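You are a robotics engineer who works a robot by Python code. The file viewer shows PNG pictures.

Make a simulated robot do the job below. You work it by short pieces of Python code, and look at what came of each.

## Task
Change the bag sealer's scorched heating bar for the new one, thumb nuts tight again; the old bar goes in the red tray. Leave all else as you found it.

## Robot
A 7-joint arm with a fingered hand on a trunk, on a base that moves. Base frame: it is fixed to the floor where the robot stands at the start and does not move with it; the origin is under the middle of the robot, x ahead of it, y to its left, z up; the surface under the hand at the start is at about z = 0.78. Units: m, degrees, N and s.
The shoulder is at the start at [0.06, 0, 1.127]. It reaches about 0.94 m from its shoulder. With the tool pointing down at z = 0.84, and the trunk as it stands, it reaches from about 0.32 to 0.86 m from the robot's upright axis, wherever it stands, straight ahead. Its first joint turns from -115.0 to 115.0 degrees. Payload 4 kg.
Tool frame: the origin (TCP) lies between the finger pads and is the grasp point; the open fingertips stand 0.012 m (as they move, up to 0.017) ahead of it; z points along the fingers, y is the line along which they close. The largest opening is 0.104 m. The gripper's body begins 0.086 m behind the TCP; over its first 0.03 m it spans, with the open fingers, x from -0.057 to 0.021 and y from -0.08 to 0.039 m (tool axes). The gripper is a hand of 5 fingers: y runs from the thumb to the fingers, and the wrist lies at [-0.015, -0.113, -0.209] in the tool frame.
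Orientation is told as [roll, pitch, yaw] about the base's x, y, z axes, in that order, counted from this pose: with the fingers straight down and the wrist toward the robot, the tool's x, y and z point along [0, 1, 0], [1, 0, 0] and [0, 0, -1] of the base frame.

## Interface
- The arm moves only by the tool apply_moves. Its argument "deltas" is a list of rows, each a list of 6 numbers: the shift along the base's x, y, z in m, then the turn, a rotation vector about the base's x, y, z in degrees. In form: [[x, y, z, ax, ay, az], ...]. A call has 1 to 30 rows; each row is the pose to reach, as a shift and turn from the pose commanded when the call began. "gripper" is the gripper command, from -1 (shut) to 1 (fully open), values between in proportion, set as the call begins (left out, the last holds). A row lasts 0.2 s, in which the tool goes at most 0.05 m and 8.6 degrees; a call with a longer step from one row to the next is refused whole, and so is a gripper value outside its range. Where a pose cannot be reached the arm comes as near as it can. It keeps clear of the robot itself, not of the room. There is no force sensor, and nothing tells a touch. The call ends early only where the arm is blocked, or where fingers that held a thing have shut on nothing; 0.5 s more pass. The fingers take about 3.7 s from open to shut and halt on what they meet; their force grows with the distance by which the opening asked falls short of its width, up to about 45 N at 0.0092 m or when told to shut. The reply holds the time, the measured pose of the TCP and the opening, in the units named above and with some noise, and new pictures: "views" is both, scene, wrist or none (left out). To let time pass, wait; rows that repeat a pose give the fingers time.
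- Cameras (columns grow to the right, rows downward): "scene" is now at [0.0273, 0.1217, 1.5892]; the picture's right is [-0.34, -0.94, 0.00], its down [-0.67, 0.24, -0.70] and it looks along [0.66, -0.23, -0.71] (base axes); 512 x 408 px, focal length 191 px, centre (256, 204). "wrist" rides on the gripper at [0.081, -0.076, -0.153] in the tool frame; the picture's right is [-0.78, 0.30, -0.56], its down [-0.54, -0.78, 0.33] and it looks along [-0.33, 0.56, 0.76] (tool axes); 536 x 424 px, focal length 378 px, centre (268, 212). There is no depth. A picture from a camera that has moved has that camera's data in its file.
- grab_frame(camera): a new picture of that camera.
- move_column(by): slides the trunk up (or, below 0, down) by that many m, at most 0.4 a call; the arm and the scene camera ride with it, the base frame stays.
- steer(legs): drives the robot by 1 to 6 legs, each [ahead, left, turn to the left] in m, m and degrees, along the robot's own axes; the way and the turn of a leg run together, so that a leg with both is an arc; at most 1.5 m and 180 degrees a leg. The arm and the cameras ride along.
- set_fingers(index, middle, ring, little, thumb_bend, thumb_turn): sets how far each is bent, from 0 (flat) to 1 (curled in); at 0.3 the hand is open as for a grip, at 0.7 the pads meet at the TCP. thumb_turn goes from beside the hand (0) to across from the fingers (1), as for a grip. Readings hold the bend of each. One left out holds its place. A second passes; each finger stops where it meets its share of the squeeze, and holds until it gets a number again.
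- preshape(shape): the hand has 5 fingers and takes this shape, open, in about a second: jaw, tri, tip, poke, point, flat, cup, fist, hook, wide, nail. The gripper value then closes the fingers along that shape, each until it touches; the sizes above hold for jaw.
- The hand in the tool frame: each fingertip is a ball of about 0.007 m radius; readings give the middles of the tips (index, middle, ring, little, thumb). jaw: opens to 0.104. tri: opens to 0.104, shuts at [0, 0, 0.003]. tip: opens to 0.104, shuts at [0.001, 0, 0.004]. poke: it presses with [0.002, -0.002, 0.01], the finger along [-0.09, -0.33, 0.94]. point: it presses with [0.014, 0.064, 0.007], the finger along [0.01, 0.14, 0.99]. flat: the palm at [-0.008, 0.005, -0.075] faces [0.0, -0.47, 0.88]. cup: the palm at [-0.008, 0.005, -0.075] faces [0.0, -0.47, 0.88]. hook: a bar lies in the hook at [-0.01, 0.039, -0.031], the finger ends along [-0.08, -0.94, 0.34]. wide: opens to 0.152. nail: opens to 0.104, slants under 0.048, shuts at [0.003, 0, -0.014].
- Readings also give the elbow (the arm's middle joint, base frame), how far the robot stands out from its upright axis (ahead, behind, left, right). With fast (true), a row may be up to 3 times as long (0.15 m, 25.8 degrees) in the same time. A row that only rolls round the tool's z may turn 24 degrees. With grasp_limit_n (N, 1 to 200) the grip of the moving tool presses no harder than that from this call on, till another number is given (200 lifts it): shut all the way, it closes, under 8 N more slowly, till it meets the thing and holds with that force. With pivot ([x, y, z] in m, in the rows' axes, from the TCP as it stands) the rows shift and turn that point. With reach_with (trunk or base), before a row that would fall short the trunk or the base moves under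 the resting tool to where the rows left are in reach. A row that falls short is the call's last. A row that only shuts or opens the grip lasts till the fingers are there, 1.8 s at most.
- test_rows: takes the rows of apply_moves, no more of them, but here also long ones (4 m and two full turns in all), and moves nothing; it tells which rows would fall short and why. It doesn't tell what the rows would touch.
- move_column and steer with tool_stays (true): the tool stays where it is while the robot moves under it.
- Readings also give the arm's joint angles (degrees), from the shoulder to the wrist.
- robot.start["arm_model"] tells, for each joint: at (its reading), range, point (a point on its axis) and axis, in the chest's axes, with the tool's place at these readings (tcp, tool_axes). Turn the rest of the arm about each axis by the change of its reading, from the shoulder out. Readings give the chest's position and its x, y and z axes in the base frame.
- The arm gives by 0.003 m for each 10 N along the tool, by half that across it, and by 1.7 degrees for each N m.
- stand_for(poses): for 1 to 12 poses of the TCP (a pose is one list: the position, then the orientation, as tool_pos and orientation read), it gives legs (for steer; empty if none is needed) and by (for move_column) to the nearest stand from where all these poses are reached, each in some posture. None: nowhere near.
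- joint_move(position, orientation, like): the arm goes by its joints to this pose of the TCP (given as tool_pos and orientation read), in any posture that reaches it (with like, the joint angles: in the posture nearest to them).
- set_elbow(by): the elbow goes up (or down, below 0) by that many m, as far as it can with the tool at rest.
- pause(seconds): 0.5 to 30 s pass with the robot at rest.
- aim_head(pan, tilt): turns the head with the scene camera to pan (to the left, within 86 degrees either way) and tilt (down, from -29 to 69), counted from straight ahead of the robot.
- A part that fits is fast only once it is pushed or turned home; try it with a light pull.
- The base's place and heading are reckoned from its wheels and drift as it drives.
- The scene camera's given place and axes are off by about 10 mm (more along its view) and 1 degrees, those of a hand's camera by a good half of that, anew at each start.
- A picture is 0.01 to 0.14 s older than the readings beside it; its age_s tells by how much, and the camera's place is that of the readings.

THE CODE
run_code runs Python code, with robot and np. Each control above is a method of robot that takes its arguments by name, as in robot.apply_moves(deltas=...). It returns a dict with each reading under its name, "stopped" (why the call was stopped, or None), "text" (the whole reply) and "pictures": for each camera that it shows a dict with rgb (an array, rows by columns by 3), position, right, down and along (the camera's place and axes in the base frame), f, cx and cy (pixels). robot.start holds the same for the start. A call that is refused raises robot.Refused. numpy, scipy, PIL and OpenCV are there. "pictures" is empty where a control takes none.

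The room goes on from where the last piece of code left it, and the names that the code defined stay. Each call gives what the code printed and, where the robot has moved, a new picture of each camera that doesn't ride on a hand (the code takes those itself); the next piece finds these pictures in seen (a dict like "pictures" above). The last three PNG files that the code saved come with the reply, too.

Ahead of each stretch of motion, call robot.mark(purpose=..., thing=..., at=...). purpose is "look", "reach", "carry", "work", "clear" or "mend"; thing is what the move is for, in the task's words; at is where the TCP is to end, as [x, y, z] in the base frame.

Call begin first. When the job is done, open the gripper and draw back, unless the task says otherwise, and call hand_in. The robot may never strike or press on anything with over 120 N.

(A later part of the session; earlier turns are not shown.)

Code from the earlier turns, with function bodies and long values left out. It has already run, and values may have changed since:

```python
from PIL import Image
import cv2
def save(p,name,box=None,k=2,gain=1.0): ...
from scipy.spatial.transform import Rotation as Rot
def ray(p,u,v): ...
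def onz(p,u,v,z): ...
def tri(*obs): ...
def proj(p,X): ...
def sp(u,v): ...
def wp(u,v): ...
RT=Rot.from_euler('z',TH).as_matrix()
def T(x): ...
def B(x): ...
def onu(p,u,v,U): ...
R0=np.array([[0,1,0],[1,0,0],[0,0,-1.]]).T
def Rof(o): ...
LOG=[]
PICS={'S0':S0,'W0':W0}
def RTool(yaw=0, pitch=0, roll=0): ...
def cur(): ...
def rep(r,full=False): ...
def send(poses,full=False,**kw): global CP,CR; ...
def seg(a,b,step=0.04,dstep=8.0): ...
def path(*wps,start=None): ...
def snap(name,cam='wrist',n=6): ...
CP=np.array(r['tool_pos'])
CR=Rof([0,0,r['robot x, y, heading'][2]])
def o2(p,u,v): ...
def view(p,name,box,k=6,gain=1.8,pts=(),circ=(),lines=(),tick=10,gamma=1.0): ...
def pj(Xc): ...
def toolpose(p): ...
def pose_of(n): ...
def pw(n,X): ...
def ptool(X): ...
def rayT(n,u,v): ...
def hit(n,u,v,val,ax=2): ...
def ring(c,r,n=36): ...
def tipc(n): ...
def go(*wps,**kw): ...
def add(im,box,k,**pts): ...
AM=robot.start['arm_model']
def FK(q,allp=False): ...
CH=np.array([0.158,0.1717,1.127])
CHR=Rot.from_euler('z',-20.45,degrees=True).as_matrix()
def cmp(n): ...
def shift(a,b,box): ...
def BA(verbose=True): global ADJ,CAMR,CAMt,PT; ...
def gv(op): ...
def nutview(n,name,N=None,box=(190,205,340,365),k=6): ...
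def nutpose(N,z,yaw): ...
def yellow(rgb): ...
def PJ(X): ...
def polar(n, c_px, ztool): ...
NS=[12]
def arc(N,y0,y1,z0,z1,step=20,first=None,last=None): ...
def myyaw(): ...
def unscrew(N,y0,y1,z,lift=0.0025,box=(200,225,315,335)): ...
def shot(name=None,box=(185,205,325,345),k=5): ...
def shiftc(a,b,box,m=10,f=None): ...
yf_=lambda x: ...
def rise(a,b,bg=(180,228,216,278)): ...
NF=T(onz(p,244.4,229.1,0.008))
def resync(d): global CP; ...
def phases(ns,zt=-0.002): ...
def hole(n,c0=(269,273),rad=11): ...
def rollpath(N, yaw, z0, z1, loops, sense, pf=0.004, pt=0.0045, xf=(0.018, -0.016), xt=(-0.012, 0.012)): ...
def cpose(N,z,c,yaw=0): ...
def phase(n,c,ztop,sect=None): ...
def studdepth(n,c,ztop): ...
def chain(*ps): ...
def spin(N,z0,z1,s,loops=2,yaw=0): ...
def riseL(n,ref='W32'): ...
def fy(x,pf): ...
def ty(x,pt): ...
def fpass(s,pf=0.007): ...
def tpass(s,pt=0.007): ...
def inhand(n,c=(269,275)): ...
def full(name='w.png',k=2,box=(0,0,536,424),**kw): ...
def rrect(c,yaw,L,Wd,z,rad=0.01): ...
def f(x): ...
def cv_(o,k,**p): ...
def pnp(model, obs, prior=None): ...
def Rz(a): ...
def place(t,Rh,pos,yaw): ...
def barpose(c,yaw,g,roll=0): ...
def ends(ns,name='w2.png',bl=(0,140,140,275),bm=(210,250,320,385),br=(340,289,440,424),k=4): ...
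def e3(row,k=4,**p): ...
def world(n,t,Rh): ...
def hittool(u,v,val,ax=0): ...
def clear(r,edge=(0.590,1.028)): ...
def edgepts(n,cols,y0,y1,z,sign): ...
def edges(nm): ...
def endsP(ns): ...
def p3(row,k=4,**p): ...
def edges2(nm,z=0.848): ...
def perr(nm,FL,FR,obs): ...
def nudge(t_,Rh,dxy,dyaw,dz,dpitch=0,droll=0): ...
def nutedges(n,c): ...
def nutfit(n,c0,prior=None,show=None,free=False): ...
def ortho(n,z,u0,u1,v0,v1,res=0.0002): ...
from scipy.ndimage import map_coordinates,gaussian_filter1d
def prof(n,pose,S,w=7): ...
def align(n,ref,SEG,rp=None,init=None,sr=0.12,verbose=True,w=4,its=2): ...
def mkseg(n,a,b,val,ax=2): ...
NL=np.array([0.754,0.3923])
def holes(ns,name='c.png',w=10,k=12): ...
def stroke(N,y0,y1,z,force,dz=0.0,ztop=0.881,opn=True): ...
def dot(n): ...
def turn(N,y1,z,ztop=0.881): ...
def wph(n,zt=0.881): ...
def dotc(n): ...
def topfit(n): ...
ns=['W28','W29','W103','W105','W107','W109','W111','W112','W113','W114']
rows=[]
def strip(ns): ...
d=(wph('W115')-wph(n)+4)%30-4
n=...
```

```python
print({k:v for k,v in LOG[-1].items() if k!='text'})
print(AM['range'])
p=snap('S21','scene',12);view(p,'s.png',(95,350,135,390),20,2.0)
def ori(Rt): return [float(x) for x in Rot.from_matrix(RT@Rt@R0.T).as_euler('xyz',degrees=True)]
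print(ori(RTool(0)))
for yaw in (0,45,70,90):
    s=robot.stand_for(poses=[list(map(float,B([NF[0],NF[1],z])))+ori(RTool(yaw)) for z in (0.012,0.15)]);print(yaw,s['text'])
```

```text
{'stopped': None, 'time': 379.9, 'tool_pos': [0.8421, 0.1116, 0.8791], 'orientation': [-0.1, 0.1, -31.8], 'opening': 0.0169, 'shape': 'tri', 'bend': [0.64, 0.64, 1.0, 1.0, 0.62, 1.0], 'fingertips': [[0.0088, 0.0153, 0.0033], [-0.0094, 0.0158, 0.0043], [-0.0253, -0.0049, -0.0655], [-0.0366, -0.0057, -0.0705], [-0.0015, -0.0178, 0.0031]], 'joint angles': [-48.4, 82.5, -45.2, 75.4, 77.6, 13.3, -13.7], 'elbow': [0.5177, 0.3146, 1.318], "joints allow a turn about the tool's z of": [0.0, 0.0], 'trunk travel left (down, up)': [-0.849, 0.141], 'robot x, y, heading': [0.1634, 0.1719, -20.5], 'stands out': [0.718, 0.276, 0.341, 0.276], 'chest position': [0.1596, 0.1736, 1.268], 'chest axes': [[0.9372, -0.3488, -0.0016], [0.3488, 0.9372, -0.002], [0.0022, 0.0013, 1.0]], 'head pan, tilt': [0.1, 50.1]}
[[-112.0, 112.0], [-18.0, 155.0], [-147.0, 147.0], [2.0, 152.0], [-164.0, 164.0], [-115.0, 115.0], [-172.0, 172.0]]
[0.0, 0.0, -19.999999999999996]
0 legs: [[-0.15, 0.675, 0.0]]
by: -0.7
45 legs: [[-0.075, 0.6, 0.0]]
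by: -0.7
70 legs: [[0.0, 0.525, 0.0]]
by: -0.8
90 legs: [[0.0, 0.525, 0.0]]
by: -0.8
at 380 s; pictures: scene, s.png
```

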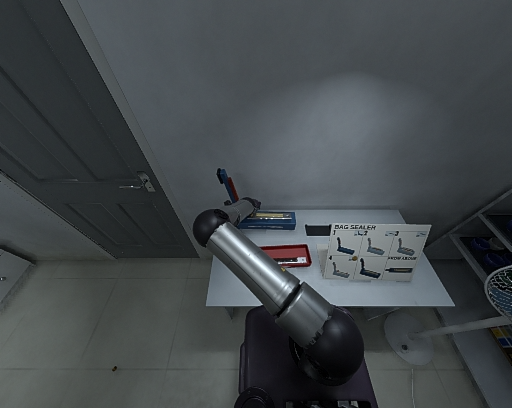

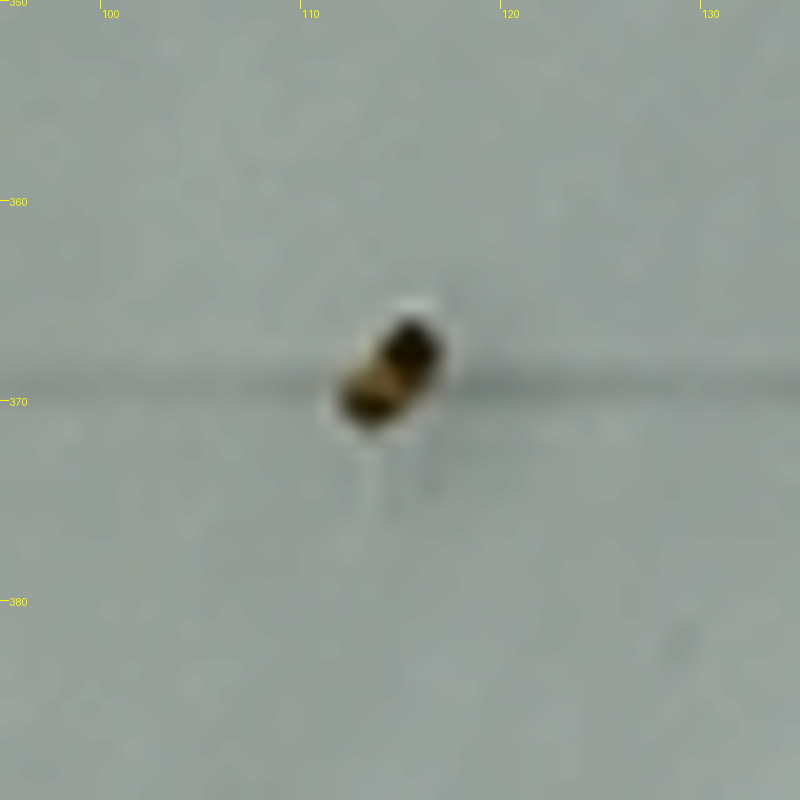

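```python
def rows_of(poses): return [[float(x) for x in list(B(p)-CP)+list(Rot.from_matrix(RT@R@CR.T).as_rotvec(degrees=True))] for p,R in poses]
p0,R_=cur()
ps=path((p0+[0,0,0.02],R_,0.01),((0.742,0.392,0.93),RTool(-6),0.02),((0.68,0.40,0.975),RTool(2),0.035),((0.55,0.47,1.01),RTool(18),0.048),((0.42,0.59,1.02),RTool(33),0.048),((0.265,0.687,1.02),RTool(45),0.048))
print(len(ps));print(robot.test_rows(deltas=rows_of(ps))['text'])
```

```text
19
every row is in reach
fingertips at the last pose, as now bent (base frame): [[0.494, 0.569, 1.016], [0.503, 0.554, 1.016], [0.49, 0.53, 1.086], [0.495, 0.519, 1.091], [0.469, 0.546, 1.017]]
at 380 s; pictures: scene
```

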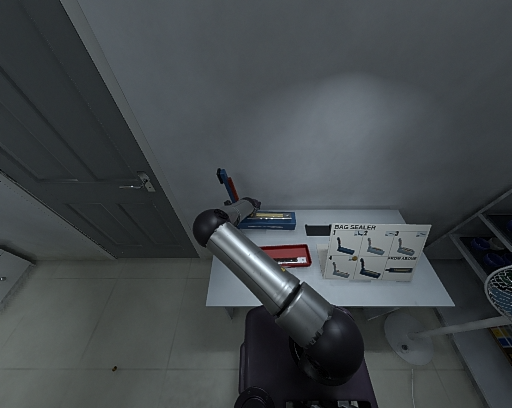

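```python
robot.mark(purpose='clear',thing='left thumb nut',at=list(B(ps[-1][0])))
r=send([(p0+[0,0,0.0005],R_)],gripper=gv(0.040))
r=send(ps,full=True)
p=snap('S22','scene',8);save(p,'s.png',(150,150,400,330),4,1.3)
print(r['stands out'])
```

```text
t 381.6 stopped None posT [0.7553 0.3942 0.8804] rpyT [  0.   0. -12.] open 0.0406 cmdT [0.7531 0.393  0.8792]
t 387.1 stopped None posT [0.263  0.6876 1.0204] rpyT [ 0.   0.1 44.9] open 0.0406 cmdT [0.265 0.687 1.02 ]
  bend [0.54, 0.55, 0.95, 0.96, 0.54, 1.0] tips [[0.0092, 0.0273, 0.0031], [-0.0096, 0.0269, 0.0038], [-0.0253, -0.0072, -0.0546], [-0.0356, -0.0082, -0.0621], [-0.0001, -0.0277, 0.0029]]
  q [-86.1, 39.2, -2.8, 113.3, 83.0, -20.7, -49.0] elbowT [0.1647 0.4322 1.5377] base [0.1634, 0.1718, -20.5] chest [0.1579, 0.1747, 1.2681]
[0.276, 0.276, 0.524, 0.276]
at 387 s; pictures: scene, s.png
```

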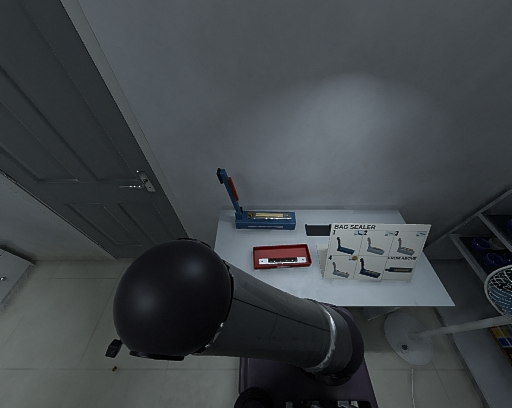

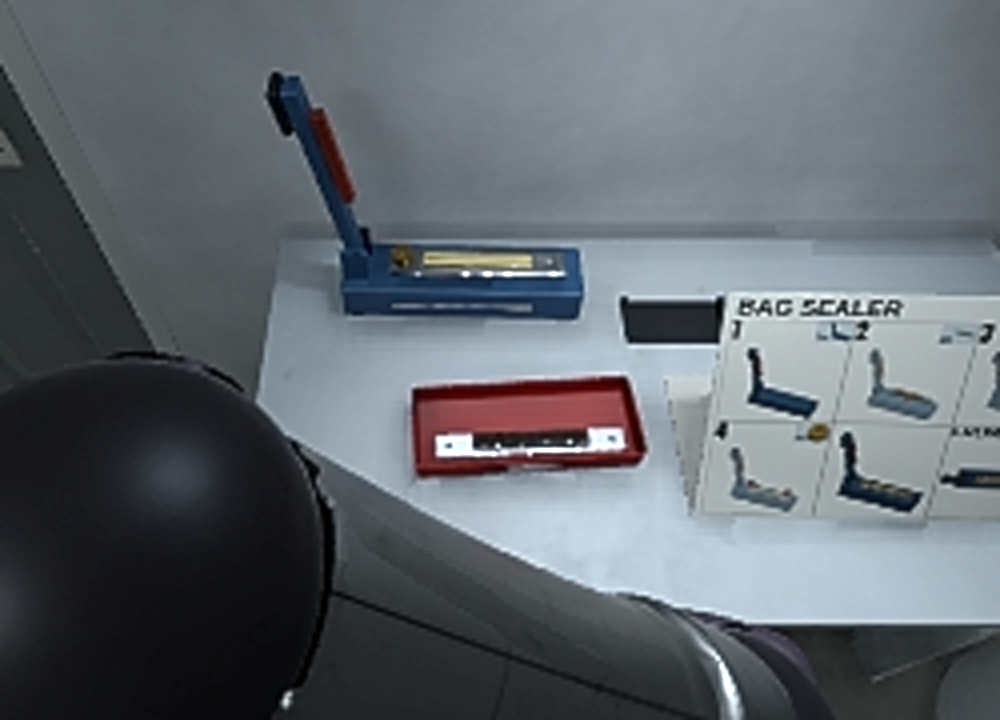

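```python
n=full();q=pw(n,NF);print(q)
view(PICS[n],'w2.png',(int(q[0])-25,int(q[1])-25,int(q[0])+25,int(q[1])+25),16,1.5,pts=[q]);
```

```text
W118 read [-2.0179  0.6134  0.4   ] cam [-3.6159  0.3595 -0.6   ] fk [-1.3494 -0.7816 -1.0259] adj [-2.793   0.4213 -0.0811]
[-95.2092 132.4895]
at 387 s; pictures: w.png, w2.png
```

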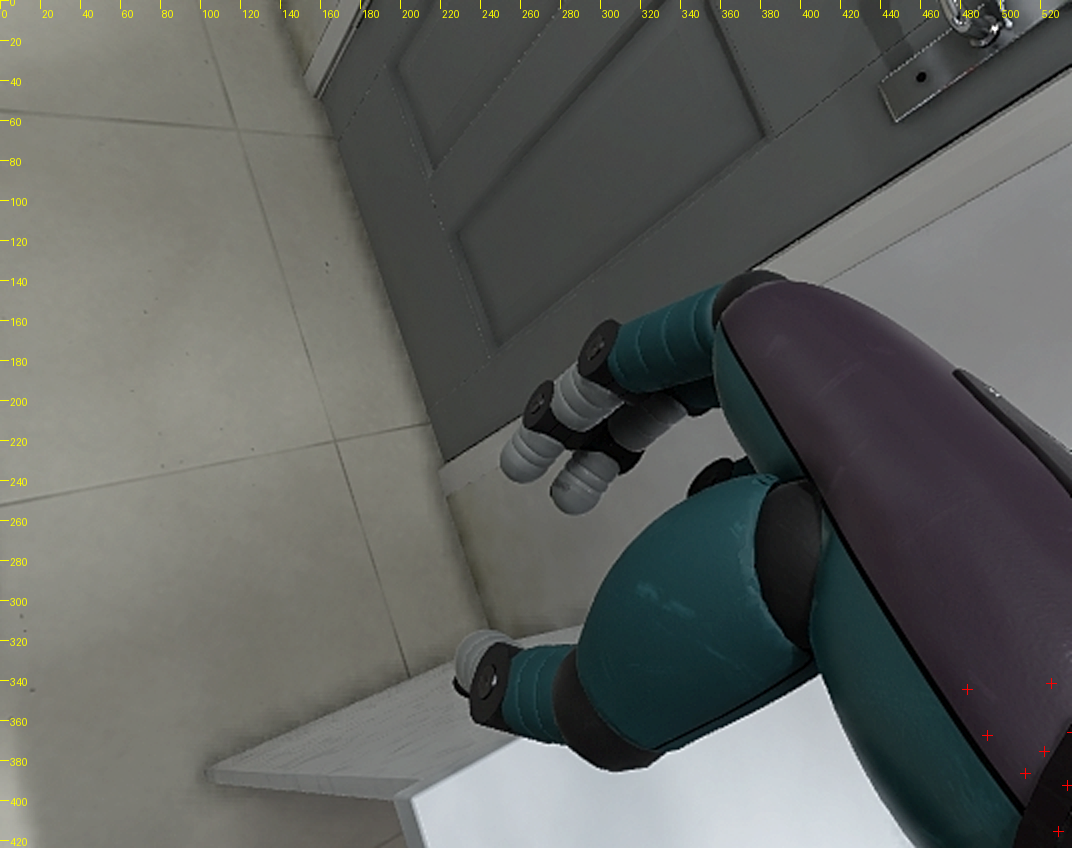

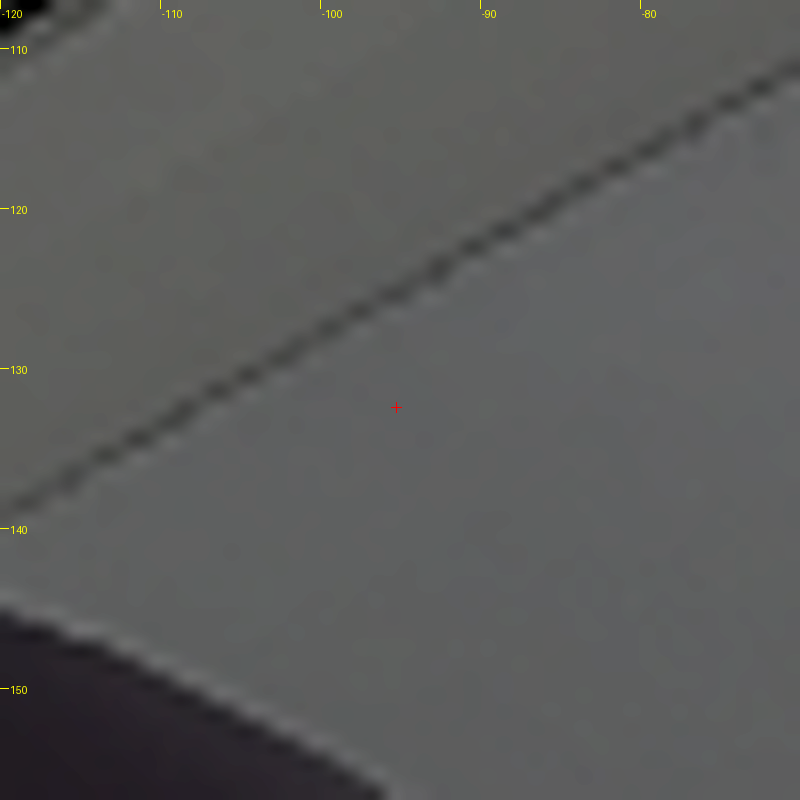

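```python
def moved(r):
    global CP,CR,CH,CHR
    CP=np.array(r['tool_pos']);CR=Rof(r['orientation']);CH=np.array(r['chest position']);CHR=Rot.from_euler('z',r['robot x, y, heading'][2],degrees=True).as_matrix();rep(r,True)
    print('  baseT',T(np.r_[r['robot x, y, heading'][:2],0]))
CH_old,CHR_old=CH.copy(),CHR.copy()
robot.mark(purpose='mend',thing='right thumb nut (on the floor)',at=list(B([NF[0],NF[1],0.02])))
r=robot.steer(legs=[[-0.10,0.04,0],[-0.12,0.543,0]]);print(r['stopped']);moved(r)
assert not r['stopped']
r=robot.move_column(by=-0.4);moved(r)
r=robot.move_column(by=-0.38);moved(r)
n=full();q=pw(n,NF);print(q)
```

```text
None
t 391.3 stopped None posT [0.0448 1.2864 1.0201] rpyT [-0.1  0.  44.9] open 0.0406 cmdT [0.0448 1.2864 1.0201]
  bend [0.54, 0.55, 0.95, 0.96, 0.54, 1.0] tips [[0.0092, 0.0273, 0.0031], [-0.0096, 0.0269, 0.0038], [-0.0253, -0.0072, -0.0546], [-0.0356, -0.0082, -0.0621], [-0.0001, -0.0277, 0.0029]]
  q [-86.1, 39.0, -2.8, 113.5, 82.8, -20.7, -48.7] elbowT [-0.0508  1.0341  1.5419] base [0.1576, 0.806, -20.3] chest [0.1598, 0.8118, 1.2673]
  baseT [-0.1276  0.8113  0.    ]
t 396.7 stopped None posT [0.0443 1.2867 0.6201] rpyT [ 0.   0.  44.9] open 0.0406 cmdT [0.0443 1.2867 0.6201]
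  bend [0.54, 0.55, 0.95, 0.96, 0.54, 1.0] tips [[0.0092, 0.0273, 0.0031], [-0.0096, 0.0269, 0.0038], [-0.0253, -0.0072, -0.0546], [-0.0356, -0.0082, -0.0621], [-0.0001, -0.0277, 0.0029]]
  q [-86.2, 39.1, -2.9, 113.2, 83.4, -20.6, -49.4] elbowT [-0.0559  1.0301  1.1409] base [0.1586, 0.8081, -20.1] chest [0.1582, 0.8091, 0.8679]
  baseT [-0.1274  0.8136  0.    ]
t 401.8 stopped None posT [0.0449 1.2863 0.2413] rpyT [ 0.   0.1 45.1] open 0.0406 cmdT [0.0449 1.2863 0.2413]
  bend [0.54, 0.55, 0.95, 0.96, 0.54, 1.0] tips [[0.0092, 0.0273, 0.0031], [-0.0096, 0.0269, 0.0038], [-0.0253, -0.0072, -0.0546], [-0.0356, -0.0082, -0.0621], [-0.0001, -0.0277, 0.0029]]
  q [-86.0, 39.2, -2.7, 113.1, 83.2, -20.8, -49.3] elbowT [-0.0522  1.0323  0.7589] base [0.1586, 0.8081, -20.1] chest [0.1582, 0.8087, 0.488]
  baseT [-0.1274  0.8136  0.    ]
W119 read [0. 0. 0.] cam [-2.3445 -0.4545 -2.6324] fk [-1.2536  1.0189 -0.5228] adj [-1.145  -0.2144 -1.2968]
[163.9418 259.0589]
at 402 s; pictures: scene, w.png
```

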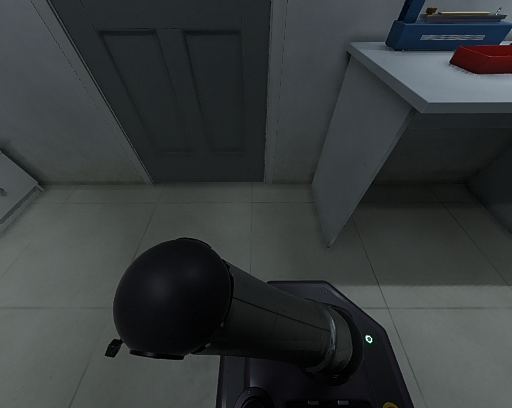

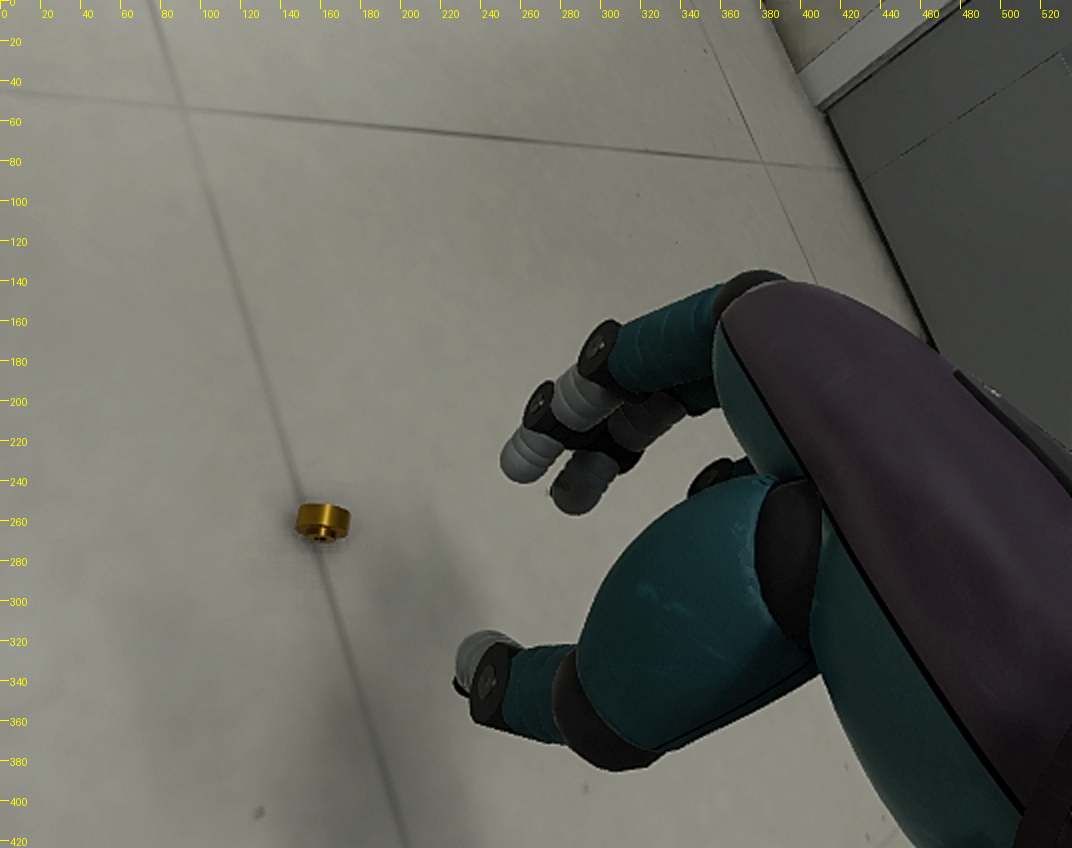

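```python
def ring(c,a,r_,m=36):
    a=np.array(a,float);e1=np.cross(a,[0,0,1.]) if abs(a[2])<0.9 else np.cross(a,[1.,0,0]);e1/=np.linalg.norm(e1);e2=np.cross(a,e1)
    t=np.linspace(0,2*np.pi,m+1)[:,None];return np.array(c)+r_*(np.cos(t)*e1+np.sin(t)*e2)
def rimmodel(x,rc=0.0065,hc=0.004):
    a=np.array([np.cos(np.radians(x[2])),np.sin(np.radians(x[2])),0]);c=np.array([x[0],x[1],x[3] if len(x)>3 else 0.0133])
    return [ring(c+0.006*a,a,0.0136),ring(c-0.006*a,a,0.0136),ring(c-0.006*a,a,rc),ring(c-(0.006+hc)*a,a,rc),ring(c-(0.006+hc)*a,a,0.0031)]
n='W119';c=hit(n,161.3,260,0.0133);e=hit(n,174,261,0.0133)-hit(n,148,259,0.0133);yaw=np.degrees(np.arctan2(e[1],e[0]))+90
print(c,yaw)
a=view(PICS[n],None,(140,240,184,284),16,1.7,tick=5)
b=view(PICS[n],None,(140,240,184,284),16,1.7,lines=[[pw(n,X) for X in L] for L in rimmodel([c[0],c[1],yaw])],tick=5)
im=Image.new('RGB',(1408,704));im.paste(a,(0,0));im.paste(b,(704,0));im.save('c.png')
p=snap('S23','scene',10);view(p,'s.png',(380,0,512,90),9,2.2,gamma=0.9);
```

```text
[0.0881 1.3412 0.0133] 70.75977369710401
at 402 s; pictures: c.png, s.png
```

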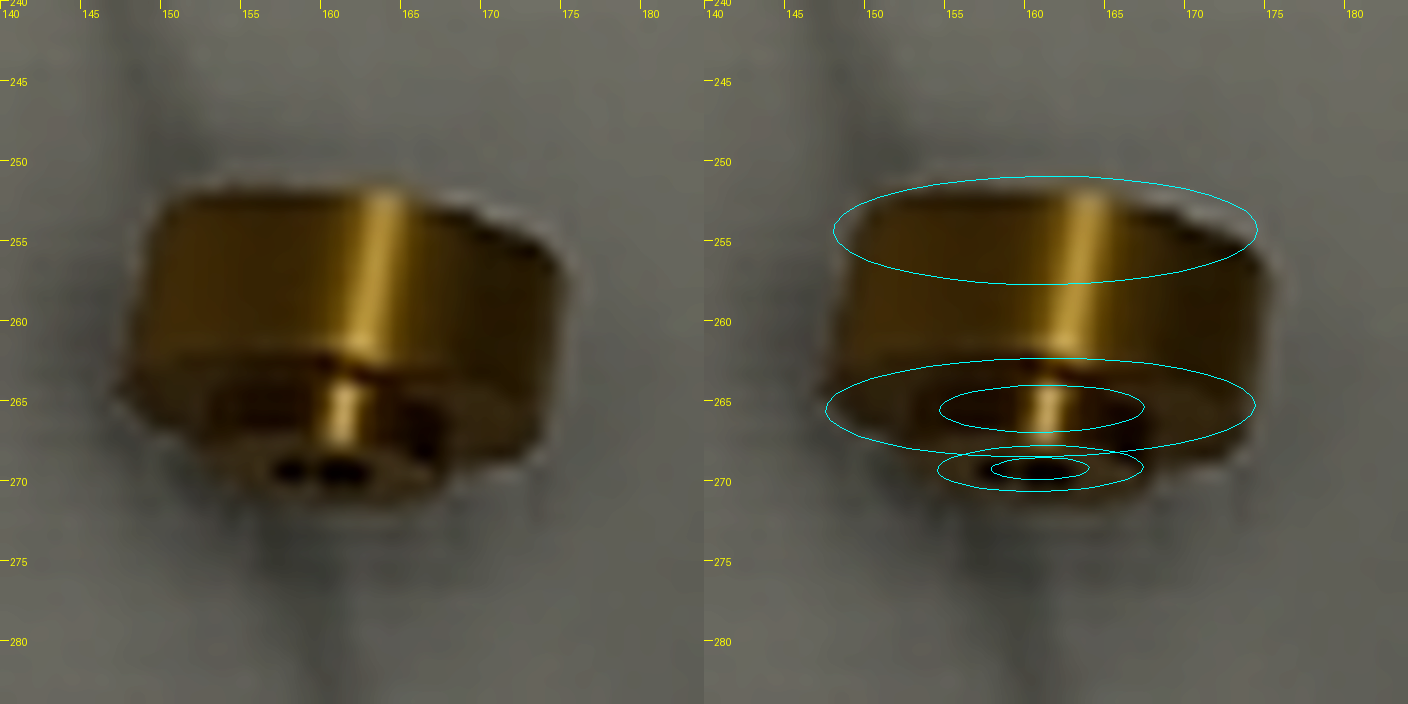

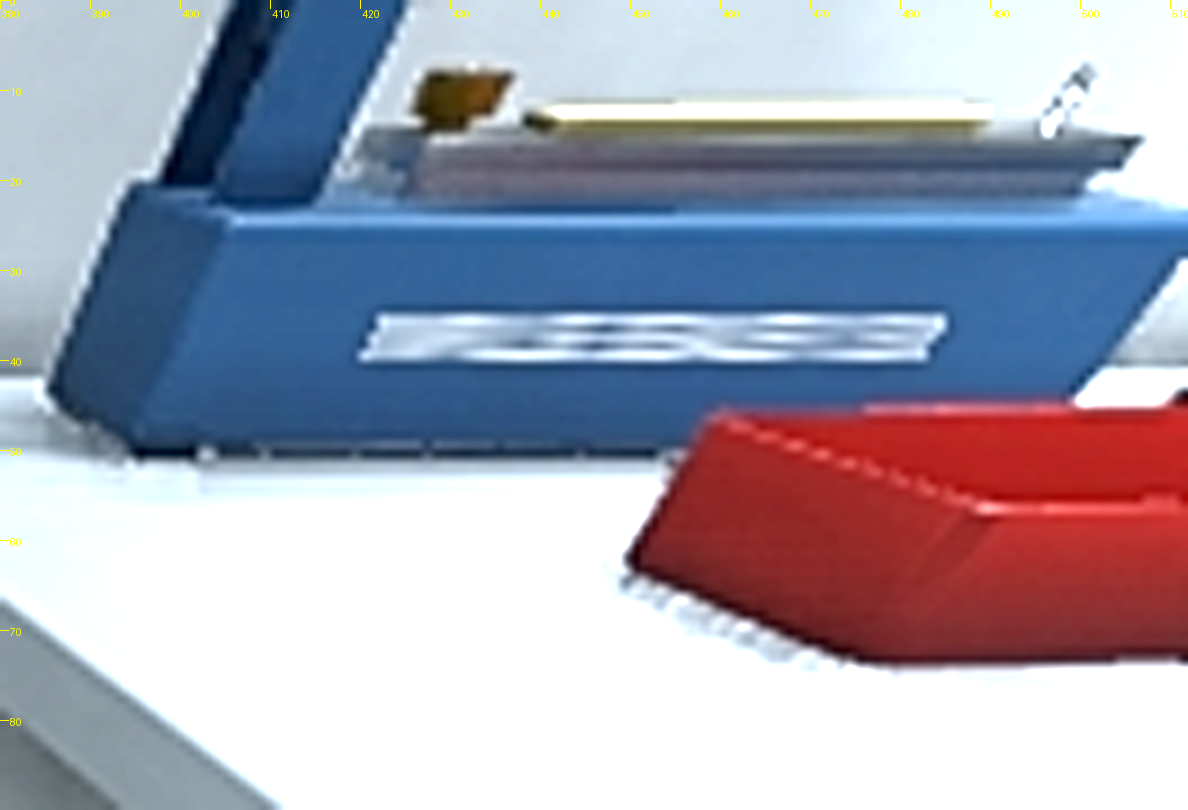

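```python
NF=np.array([0.088,1.341,0.0133]);ay=64;av=np.array([np.cos(np.radians(ay)),np.sin(np.radians(ay)),0])
pe=NF-0.011*av;pe[2]=0.055
ps=path((pe+[-0.003,-0.003,0.03],RTool(ay),0.04),(pe,RTool(ay),0.016))
print(robot.test_rows(deltas=rows_of(ps+[(pe-[0,0,0.043],RTool(ay)),(pe-[0,0,0.043]-0.03*av,RTool(ay))]))['text'])
r=send(ps,gripper=gv(0.05),full=True)
n=full();q=pw(n,NF);print(q)
view(PICS[n],'w2.png',(int(q[0])-40,int(q[1])-40,int(q[0])+40,int(q[1])+40),11,1.9,lines=[[pw(n,X) for X in L] for L in rimmodel([NF[0],NF[1],ay],0.0078,0.004)],tick=5);
```

```text
every row is in reach
fingertips at the last pose, as now bent (base frame): [[0.524, 1.227, 0.007], [0.537, 1.214, 0.007], [0.523, 1.179, 0.066], [0.53, 1.17, 0.073], [0.491, 1.182, 0.007]]
t 404.6 stopped None posT [0.0832 1.3332 0.0533] rpyT [-0.2  0.1 63.9] open 0.0487 cmdT [0.0832 1.3311 0.055 ]
  bend [0.51, 0.51, 0.95, 0.96, 0.53, 1.0] tips [[0.0084, 0.0325, 0.0038], [-0.0072, 0.0317, 0.0041], [-0.0253, -0.0072, -0.0546], [-0.0356, -0.0082, -0.0621], [-0.0005, -0.0332, 0.0025]]
  q [-66.7, 72.1, 10.1, 92.8, 27.8, -25.0, -26.9] elbowT [0.067  1.118  0.5975] base [0.1586, 0.8081, -20.1] chest [0.1585, 0.8088, 0.4881]
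W120 read [ 0.0706  2.0596 -1.7   ] cam [-2.8342  1.6701 -2.    ] fk [-2.5535  3.8254 -0.9928] adj [-1.141   1.5252 -1.7546]
[235.4901 277.5011]
at 405 s; pictures: scene, w.png, w2.png
```

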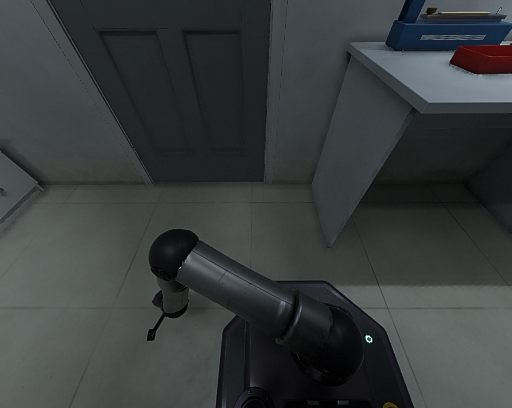

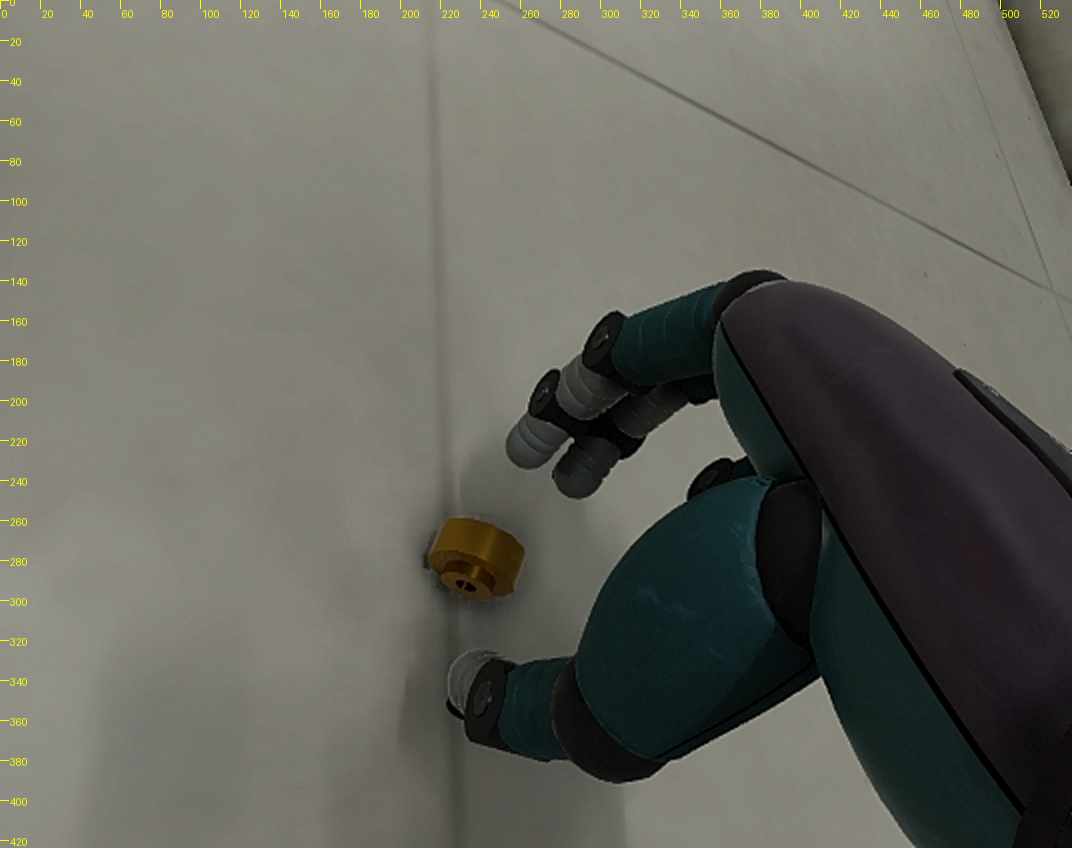

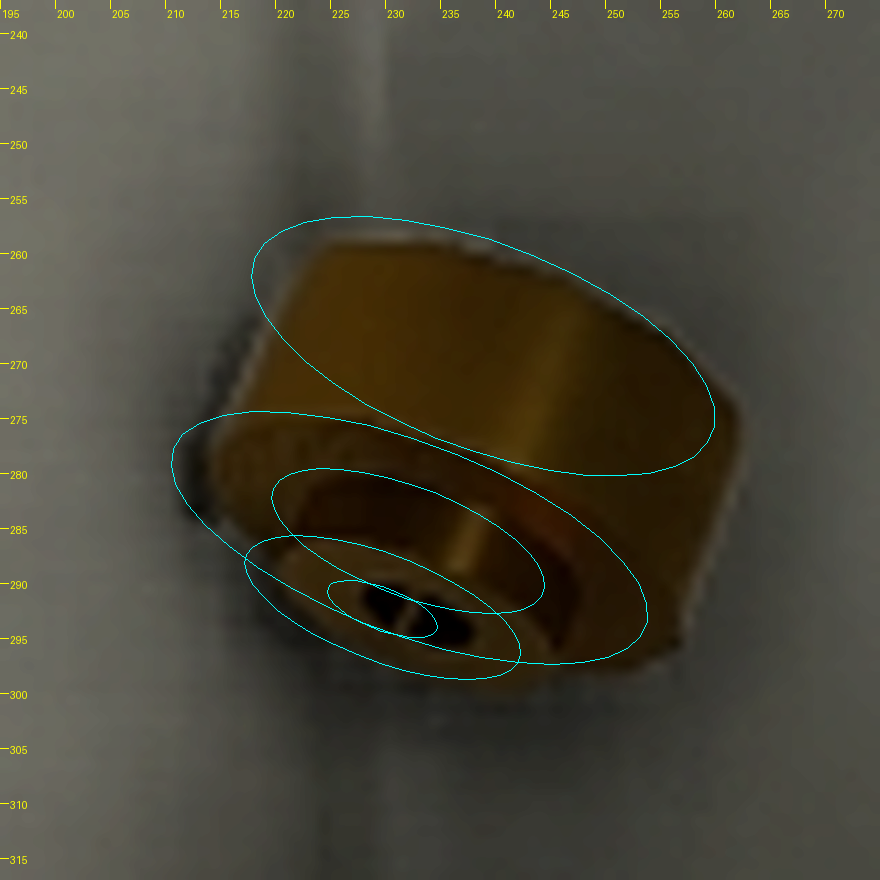

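```python
def tri2(obs):
    A=np.zeros((3,3));b=np.zeros(3)
    for n,u,v in obs:
        o,d=rayT(n,u,v);M=np.eye(3)-np.outer(d,d);A+=M;b+=M@o
    X=np.linalg.solve(A,b);return X,[ (np.array(pw(n,X))-[u,v]).round(1) for n,u,v in obs]
print(tri2([('W119',160.2,269.4),('W120',233,292.8)]))
c=hit('W120',233,292.8,0.0133)+0.01*av;print(c,hit('W120',238.3,278.7,0.0133));p,R=pose_of('W120');print(R.T@(c-p))
```

```text
(array([0.0803, 1.3304, 0.0228]), [array([0.2, 0.3]), array([-0.2, -0.6])])
[0.0902 1.3408 0.0133] [0.0899 1.3404 0.0133]
[-0.0036  0.0109  0.0399]
at 405 s; pictures: none, as the robot has not moved
```

```python
p0,R_=cur();q=p0+R_@[-0.003,0,0];q[2]=0.0292
ps=path((q,R_,0.009),(q-0.007*av,R_,0.004),(q-0.021*av,R_,0.002))
r=send(ps,full=True)
robot.pause(seconds=0.5)
n=full();view(PICS[n],'w2.png',(200,205,330,345),7,2.0,gamma=0.85);
```

```text
t 407.3 stopped None posT [0.0758 1.3108 0.0275] rpyT [-0.2  0.1 63.9] open 0.0487 cmdT [0.0767 1.3109 0.0292]
  bend [0.51, 0.51, 0.95, 0.96, 0.53, 1.0] tips [[0.0084, 0.0325, 0.0038], [-0.0072, 0.0317, 0.0041], [-0.0253, -0.0072, -0.0546], [-0.0356, -0.0082, -0.0621], [-0.0005, -0.0332, 0.0025]]
  q [-64.8, 75.7, 11.8, 94.3, 23.8, -29.7, -25.0] elbowT [0.0777 1.1171 0.5762] base [0.1586, 0.8081, -20.1] chest [0.1585, 0.8088, 0.488]
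W121 read [-0.9061 -0.1627 -1.7   ] cam [-1.2223 -0.3549 -1.8   ] fk [-2.2721  2.0421 -1.2565] adj [-0.7519 -0.6122 -1.6076]
at 408 s; pictures: scene, w.png, w2.png
```

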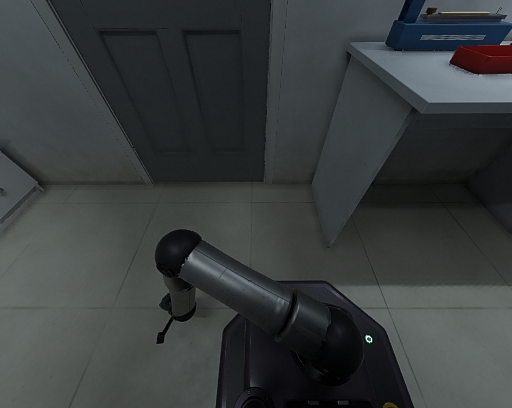

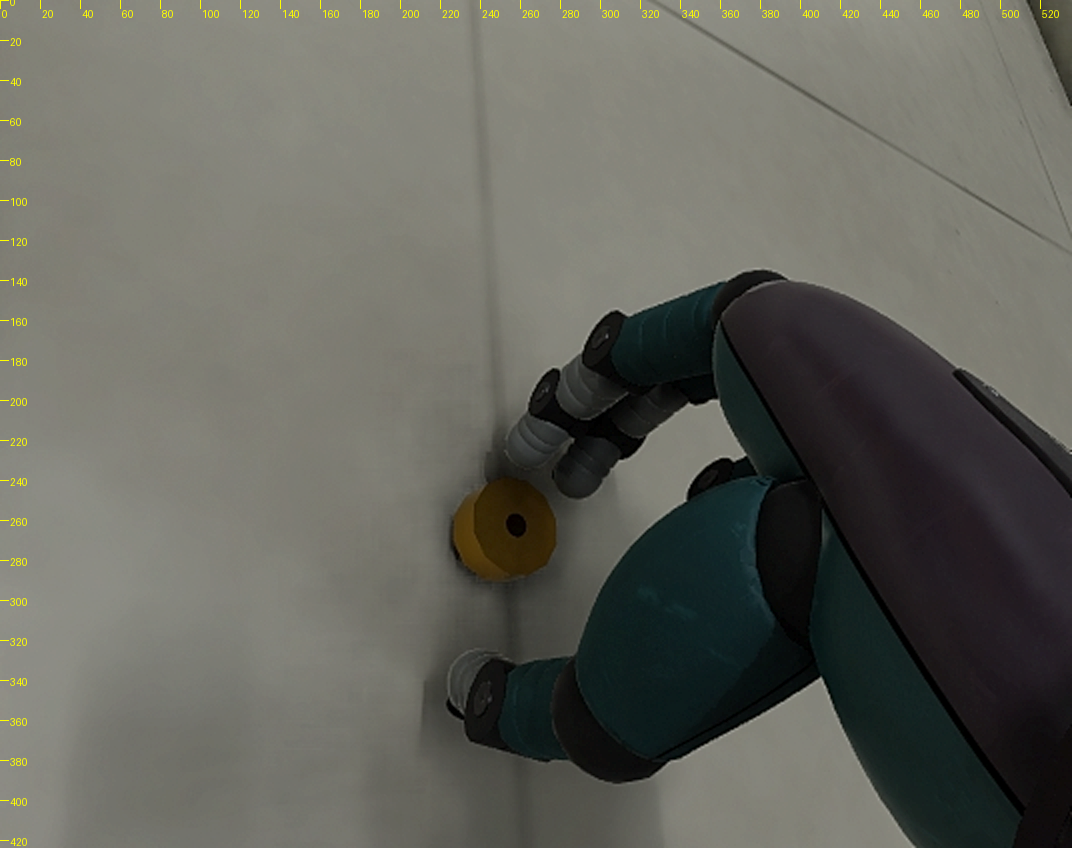

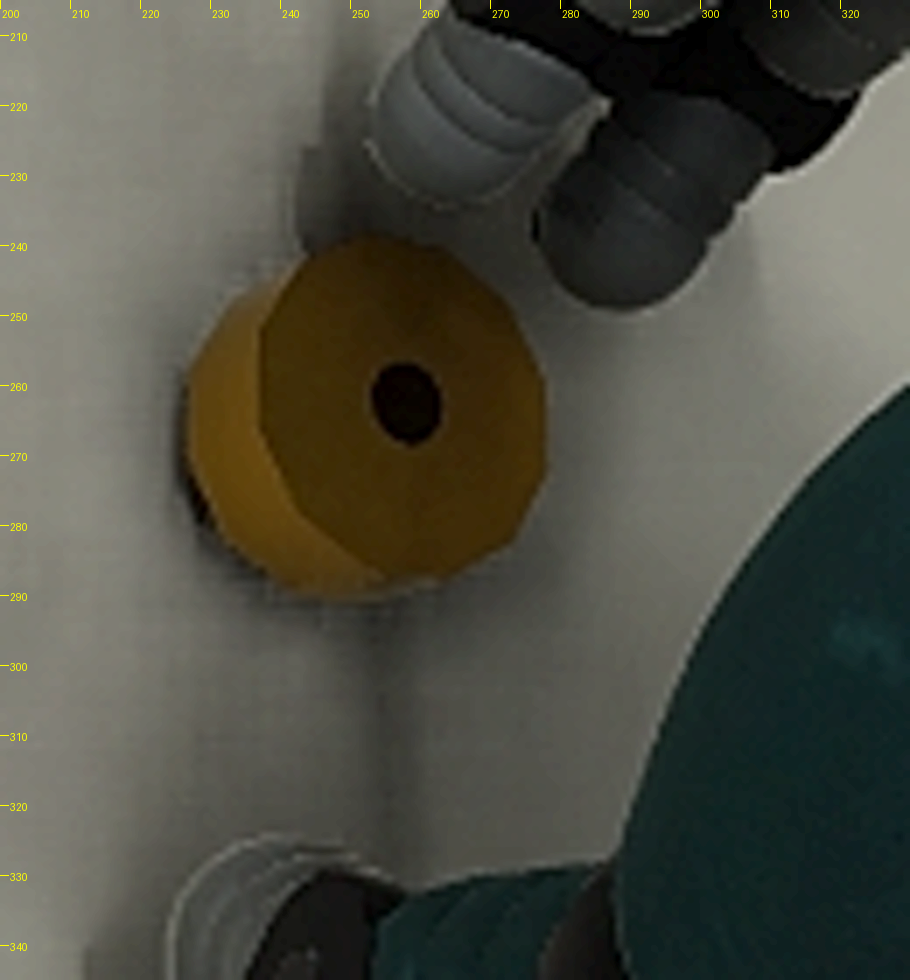

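```python
x,_=nutfit('W121',(258,262));h=hole('W121',(258,262));p,R=pose_of('W121');print(p,hittool(*h,p[2]-0.0155,2)*1e3)
for k in ('W90','W91','W92'):
    pk,Rk=pose_of(k);c0=pw(k,[0.632,0.4505,0.7955]);print(k,pk,PICS[k]['cmd'][0],PICS[k]['read']['opening']);nutfit(k,c0)
```

```text
W121 top [ 0.3 12.2 12.9] tilt [-1.3 -0.5] ph 24.5 R,H [13.7  11.98] bottom [ 0.2 12.5 27.9] sdz 0.6 cost 17.3 92
[0.0759 1.3103 0.0276] [ 0.7266 11.7592 12.0924]
W90 [0.6305 0.4501 0.8122] [0.6312 0.4504 0.812 ] 0.036
W90 top [-0.7  2.3 19.5] tilt [ 0.7 -1.5] ph 16.6 R,H [13.7  11.99] bottom [-1.1  2.1 34.5] sdz 0.6 cost 4.6 94
W91 [0.6301 0.4495 0.7926] [0.6314 0.4508 0.7902] 0.0359
W91 top [-1.5  1.6 -1.8] tilt [-1.5 -2. ] ph 15.2 R,H [13.7  12.03] bottom [-2.1  2.  13.2] sdz 0.6 cost 11.4 78
W92 [0.6305 0.4493 0.7929] [0.6314 0.4508 0.7902] 0.0194
W92 top [-0.2 -1.1 -1.8] tilt [ 1.7 -2. ] ph 17.3 R,H [13.7  11.98] bottom [-0.7 -1.6 13.2] sdz 0.6 cost 7.4 72
at 408 s; pictures: none, as the robot has not moved
```

```python
p0,R_=cur();q=p0+R_@[0.0008,0.012,0]
r=send([(p0+0.6*(q-p0),R_),(q-[0,0,0.001],R_),(q-[0,0,0.006],R_),(q-[0,0,0.011],R_),(q-[0,0,0.0148],R_)],gripper=gv(0.036),full=True)
shot('w.png',(200,215,320,335),7);n='W%d'%NS[0];x,_=nutfit(n,(269,275));print(pose_of(n)[0])
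```

```text
t 409.2 stopped None posT [0.0797 1.3221 0.0132] rpyT [-0.2  0.1 63.9] open 0.0368 cmdT [0.0812 1.3221 0.0144]
  bend [0.56, 0.56, 0.95, 0.96, 0.56, 1.0] tips [[0.0093, 0.0255, 0.0037], [-0.0095, 0.0248, 0.0041], [-0.0252, -0.0066, -0.0559], [-0.0356, -0.0082, -0.0621], [0.0007, -0.0255, 0.003]]
  q [-65.3, 78.2, 11.3, 90.2, 24.1, -28.2, -25.5] elbowT [0.0773 1.1187 0.5598] base [0.1586, 0.8081, -20.1] chest [0.1585, 0.8088, 0.488]
W122 read [-1.4866  0.0396 -1.2   ] cam [-1.8201  0.4796 -0.8   ] fk [-1.9798  3.2484  0.1961] adj [-1.3874 -0.1475 -0.9012]
W122 top [-0.3  0.3 -1.2] tilt [-0.1 -1.9] ph 24.2 R,H [13.7  11.99] bottom [-0.8  0.4 13.7] sdz 0.7 cost 3.5 62
[0.0798 1.3219 0.0135]
at 409 s; pictures: scene, w.png
```

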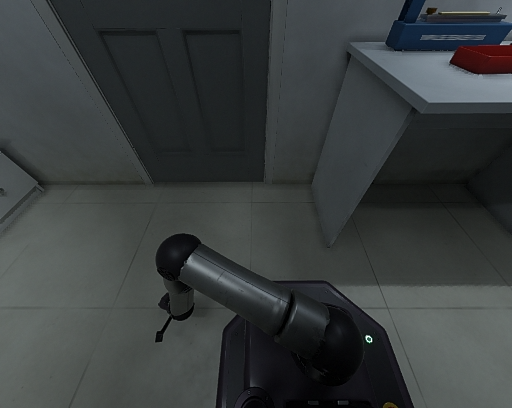

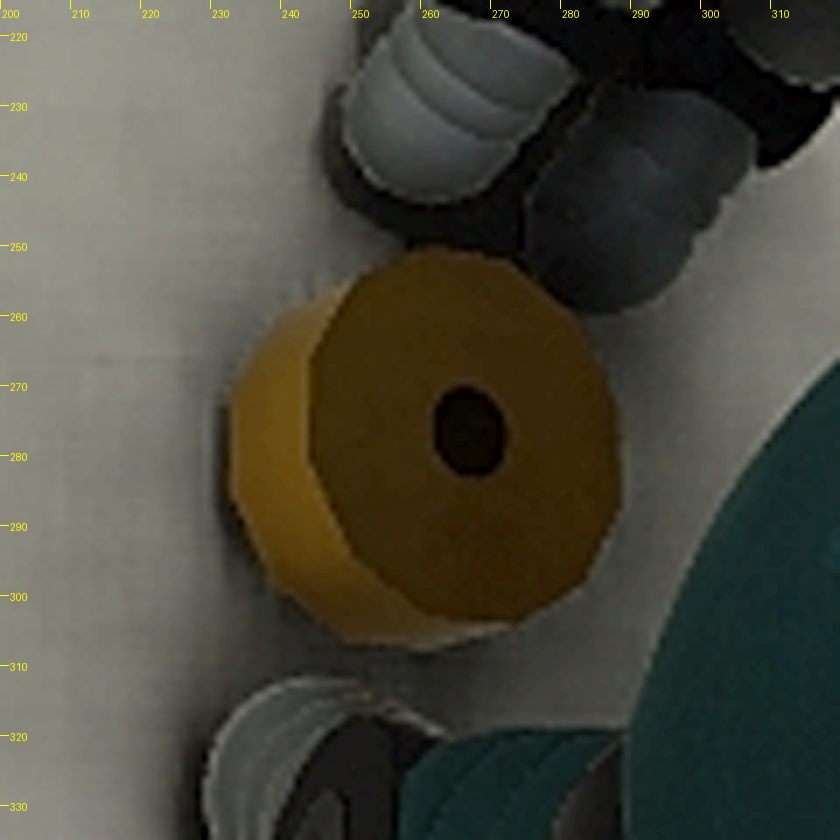

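```python
p0,R_=cur()
r=send([(p0-[0,0,0.0014],R_)],gripper=-1,grasp_limit_n=6,full=True)
if r['opening']>0.024: r=robot.pause(seconds=1.0);rep(r,True)
shot('w1.png',(200,215,320,335),7);n='W%d'%NS[0];x,_=nutfit(n,(268,277));print(pose_of(n)[0],hole(n,(268,277)))
if r['opening']<0.024 and r['opening']>0.015 and abs(x[3])<6:
    r=send([(p0+[0,0,z],R_) for z in (0.001,0.005,0.011,0.018)],full=True)
    shot('w.png',(200,215,320,335),7);n='W%d'%NS[0];x,_=nutfit(n,(268,277));print(pose_of(n)[0],hole(n,(268,277)))
```

```text
t 410.0 stopped None posT [0.0799 1.3214 0.0132] rpyT [-0.2  0.2 63.9] open 0.0225 cmdT [0.0812 1.3221 0.013 ]
  bend [0.62, 0.62, 0.95, 0.96, 0.6, 1.0] tips [[0.0084, 0.017, 0.0046], [-0.0087, 0.0173, 0.0038], [-0.0252, -0.0066, -0.0559], [-0.0356, -0.0082, -0.0621], [-0.0002, -0.0215, 0.0022]]
  q [-65.3, 78.4, 11.2, 90.0, 24.2, -28.1, -25.5] elbowT [0.075  1.1243 0.5606] base [0.1586, 0.8081, -20.1] chest [0.1585, 0.8088, 0.4881]
W123 read [-1.3412 -0.6524  0.2   ] cam [-1.9997  1.2656 -1.    ] fk [-1.1282  2.755   0.0569] adj [-1.4294 -0.103  -0.3191]
W123 top [ 0.1 -1.2 -3.1] tilt [ 0.8 -2.6] ph 27.9 R,H [13.7  11.99] bottom [-0.6 -1.4 11.9] sdz 1.0 cost 2.7 50
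[0.0798 1.322  0.0127] [267.6156 278.4539]
t 411.3 stopped None posT [0.0801 1.323  0.031 ] rpyT [-0.3  0.1 63.9] open 0.0201 cmdT [0.0812 1.3221 0.0324]
  bend [0.63, 0.62, 1.0, 1.0, 0.62, 1.0] tips [[0.0092, 0.0158, 0.0039], [-0.0087, 0.0173, 0.0038], [-0.0237, -0.0063, -0.0625], [-0.0357, -0.0062, -0.0676], [0.0002, -0.0201, 0.0031]]
  q [-65.5, 75.4, 11.0, 92.3, 25.1, -27.6, -25.7] elbowT [0.0737 1.1209 0.5762] base [0.1586, 0.8081, -20.1] chest [0.1585, 0.8088, 0.488]
W124 read [-1.0682  0.9368 -1.4   ] cam [-3.4262  0.2143 -1.9   ] fk [-1.1812  2.7242 -0.6975] adj [-1.8711  0.1779 -1.4722]
W124 top [-0.8 -0.4 -1.7] tilt [0.6 1.1] ph 28.2 R,H [13.7  11.99] bottom [-0.5 -0.6 13.3] sdz 0.8 cost 5.0 53
[0.0793 1.3222 0.0309] [267.8173 278.5413]
at 411 s; pictures: scene, w1.png, w.png
```

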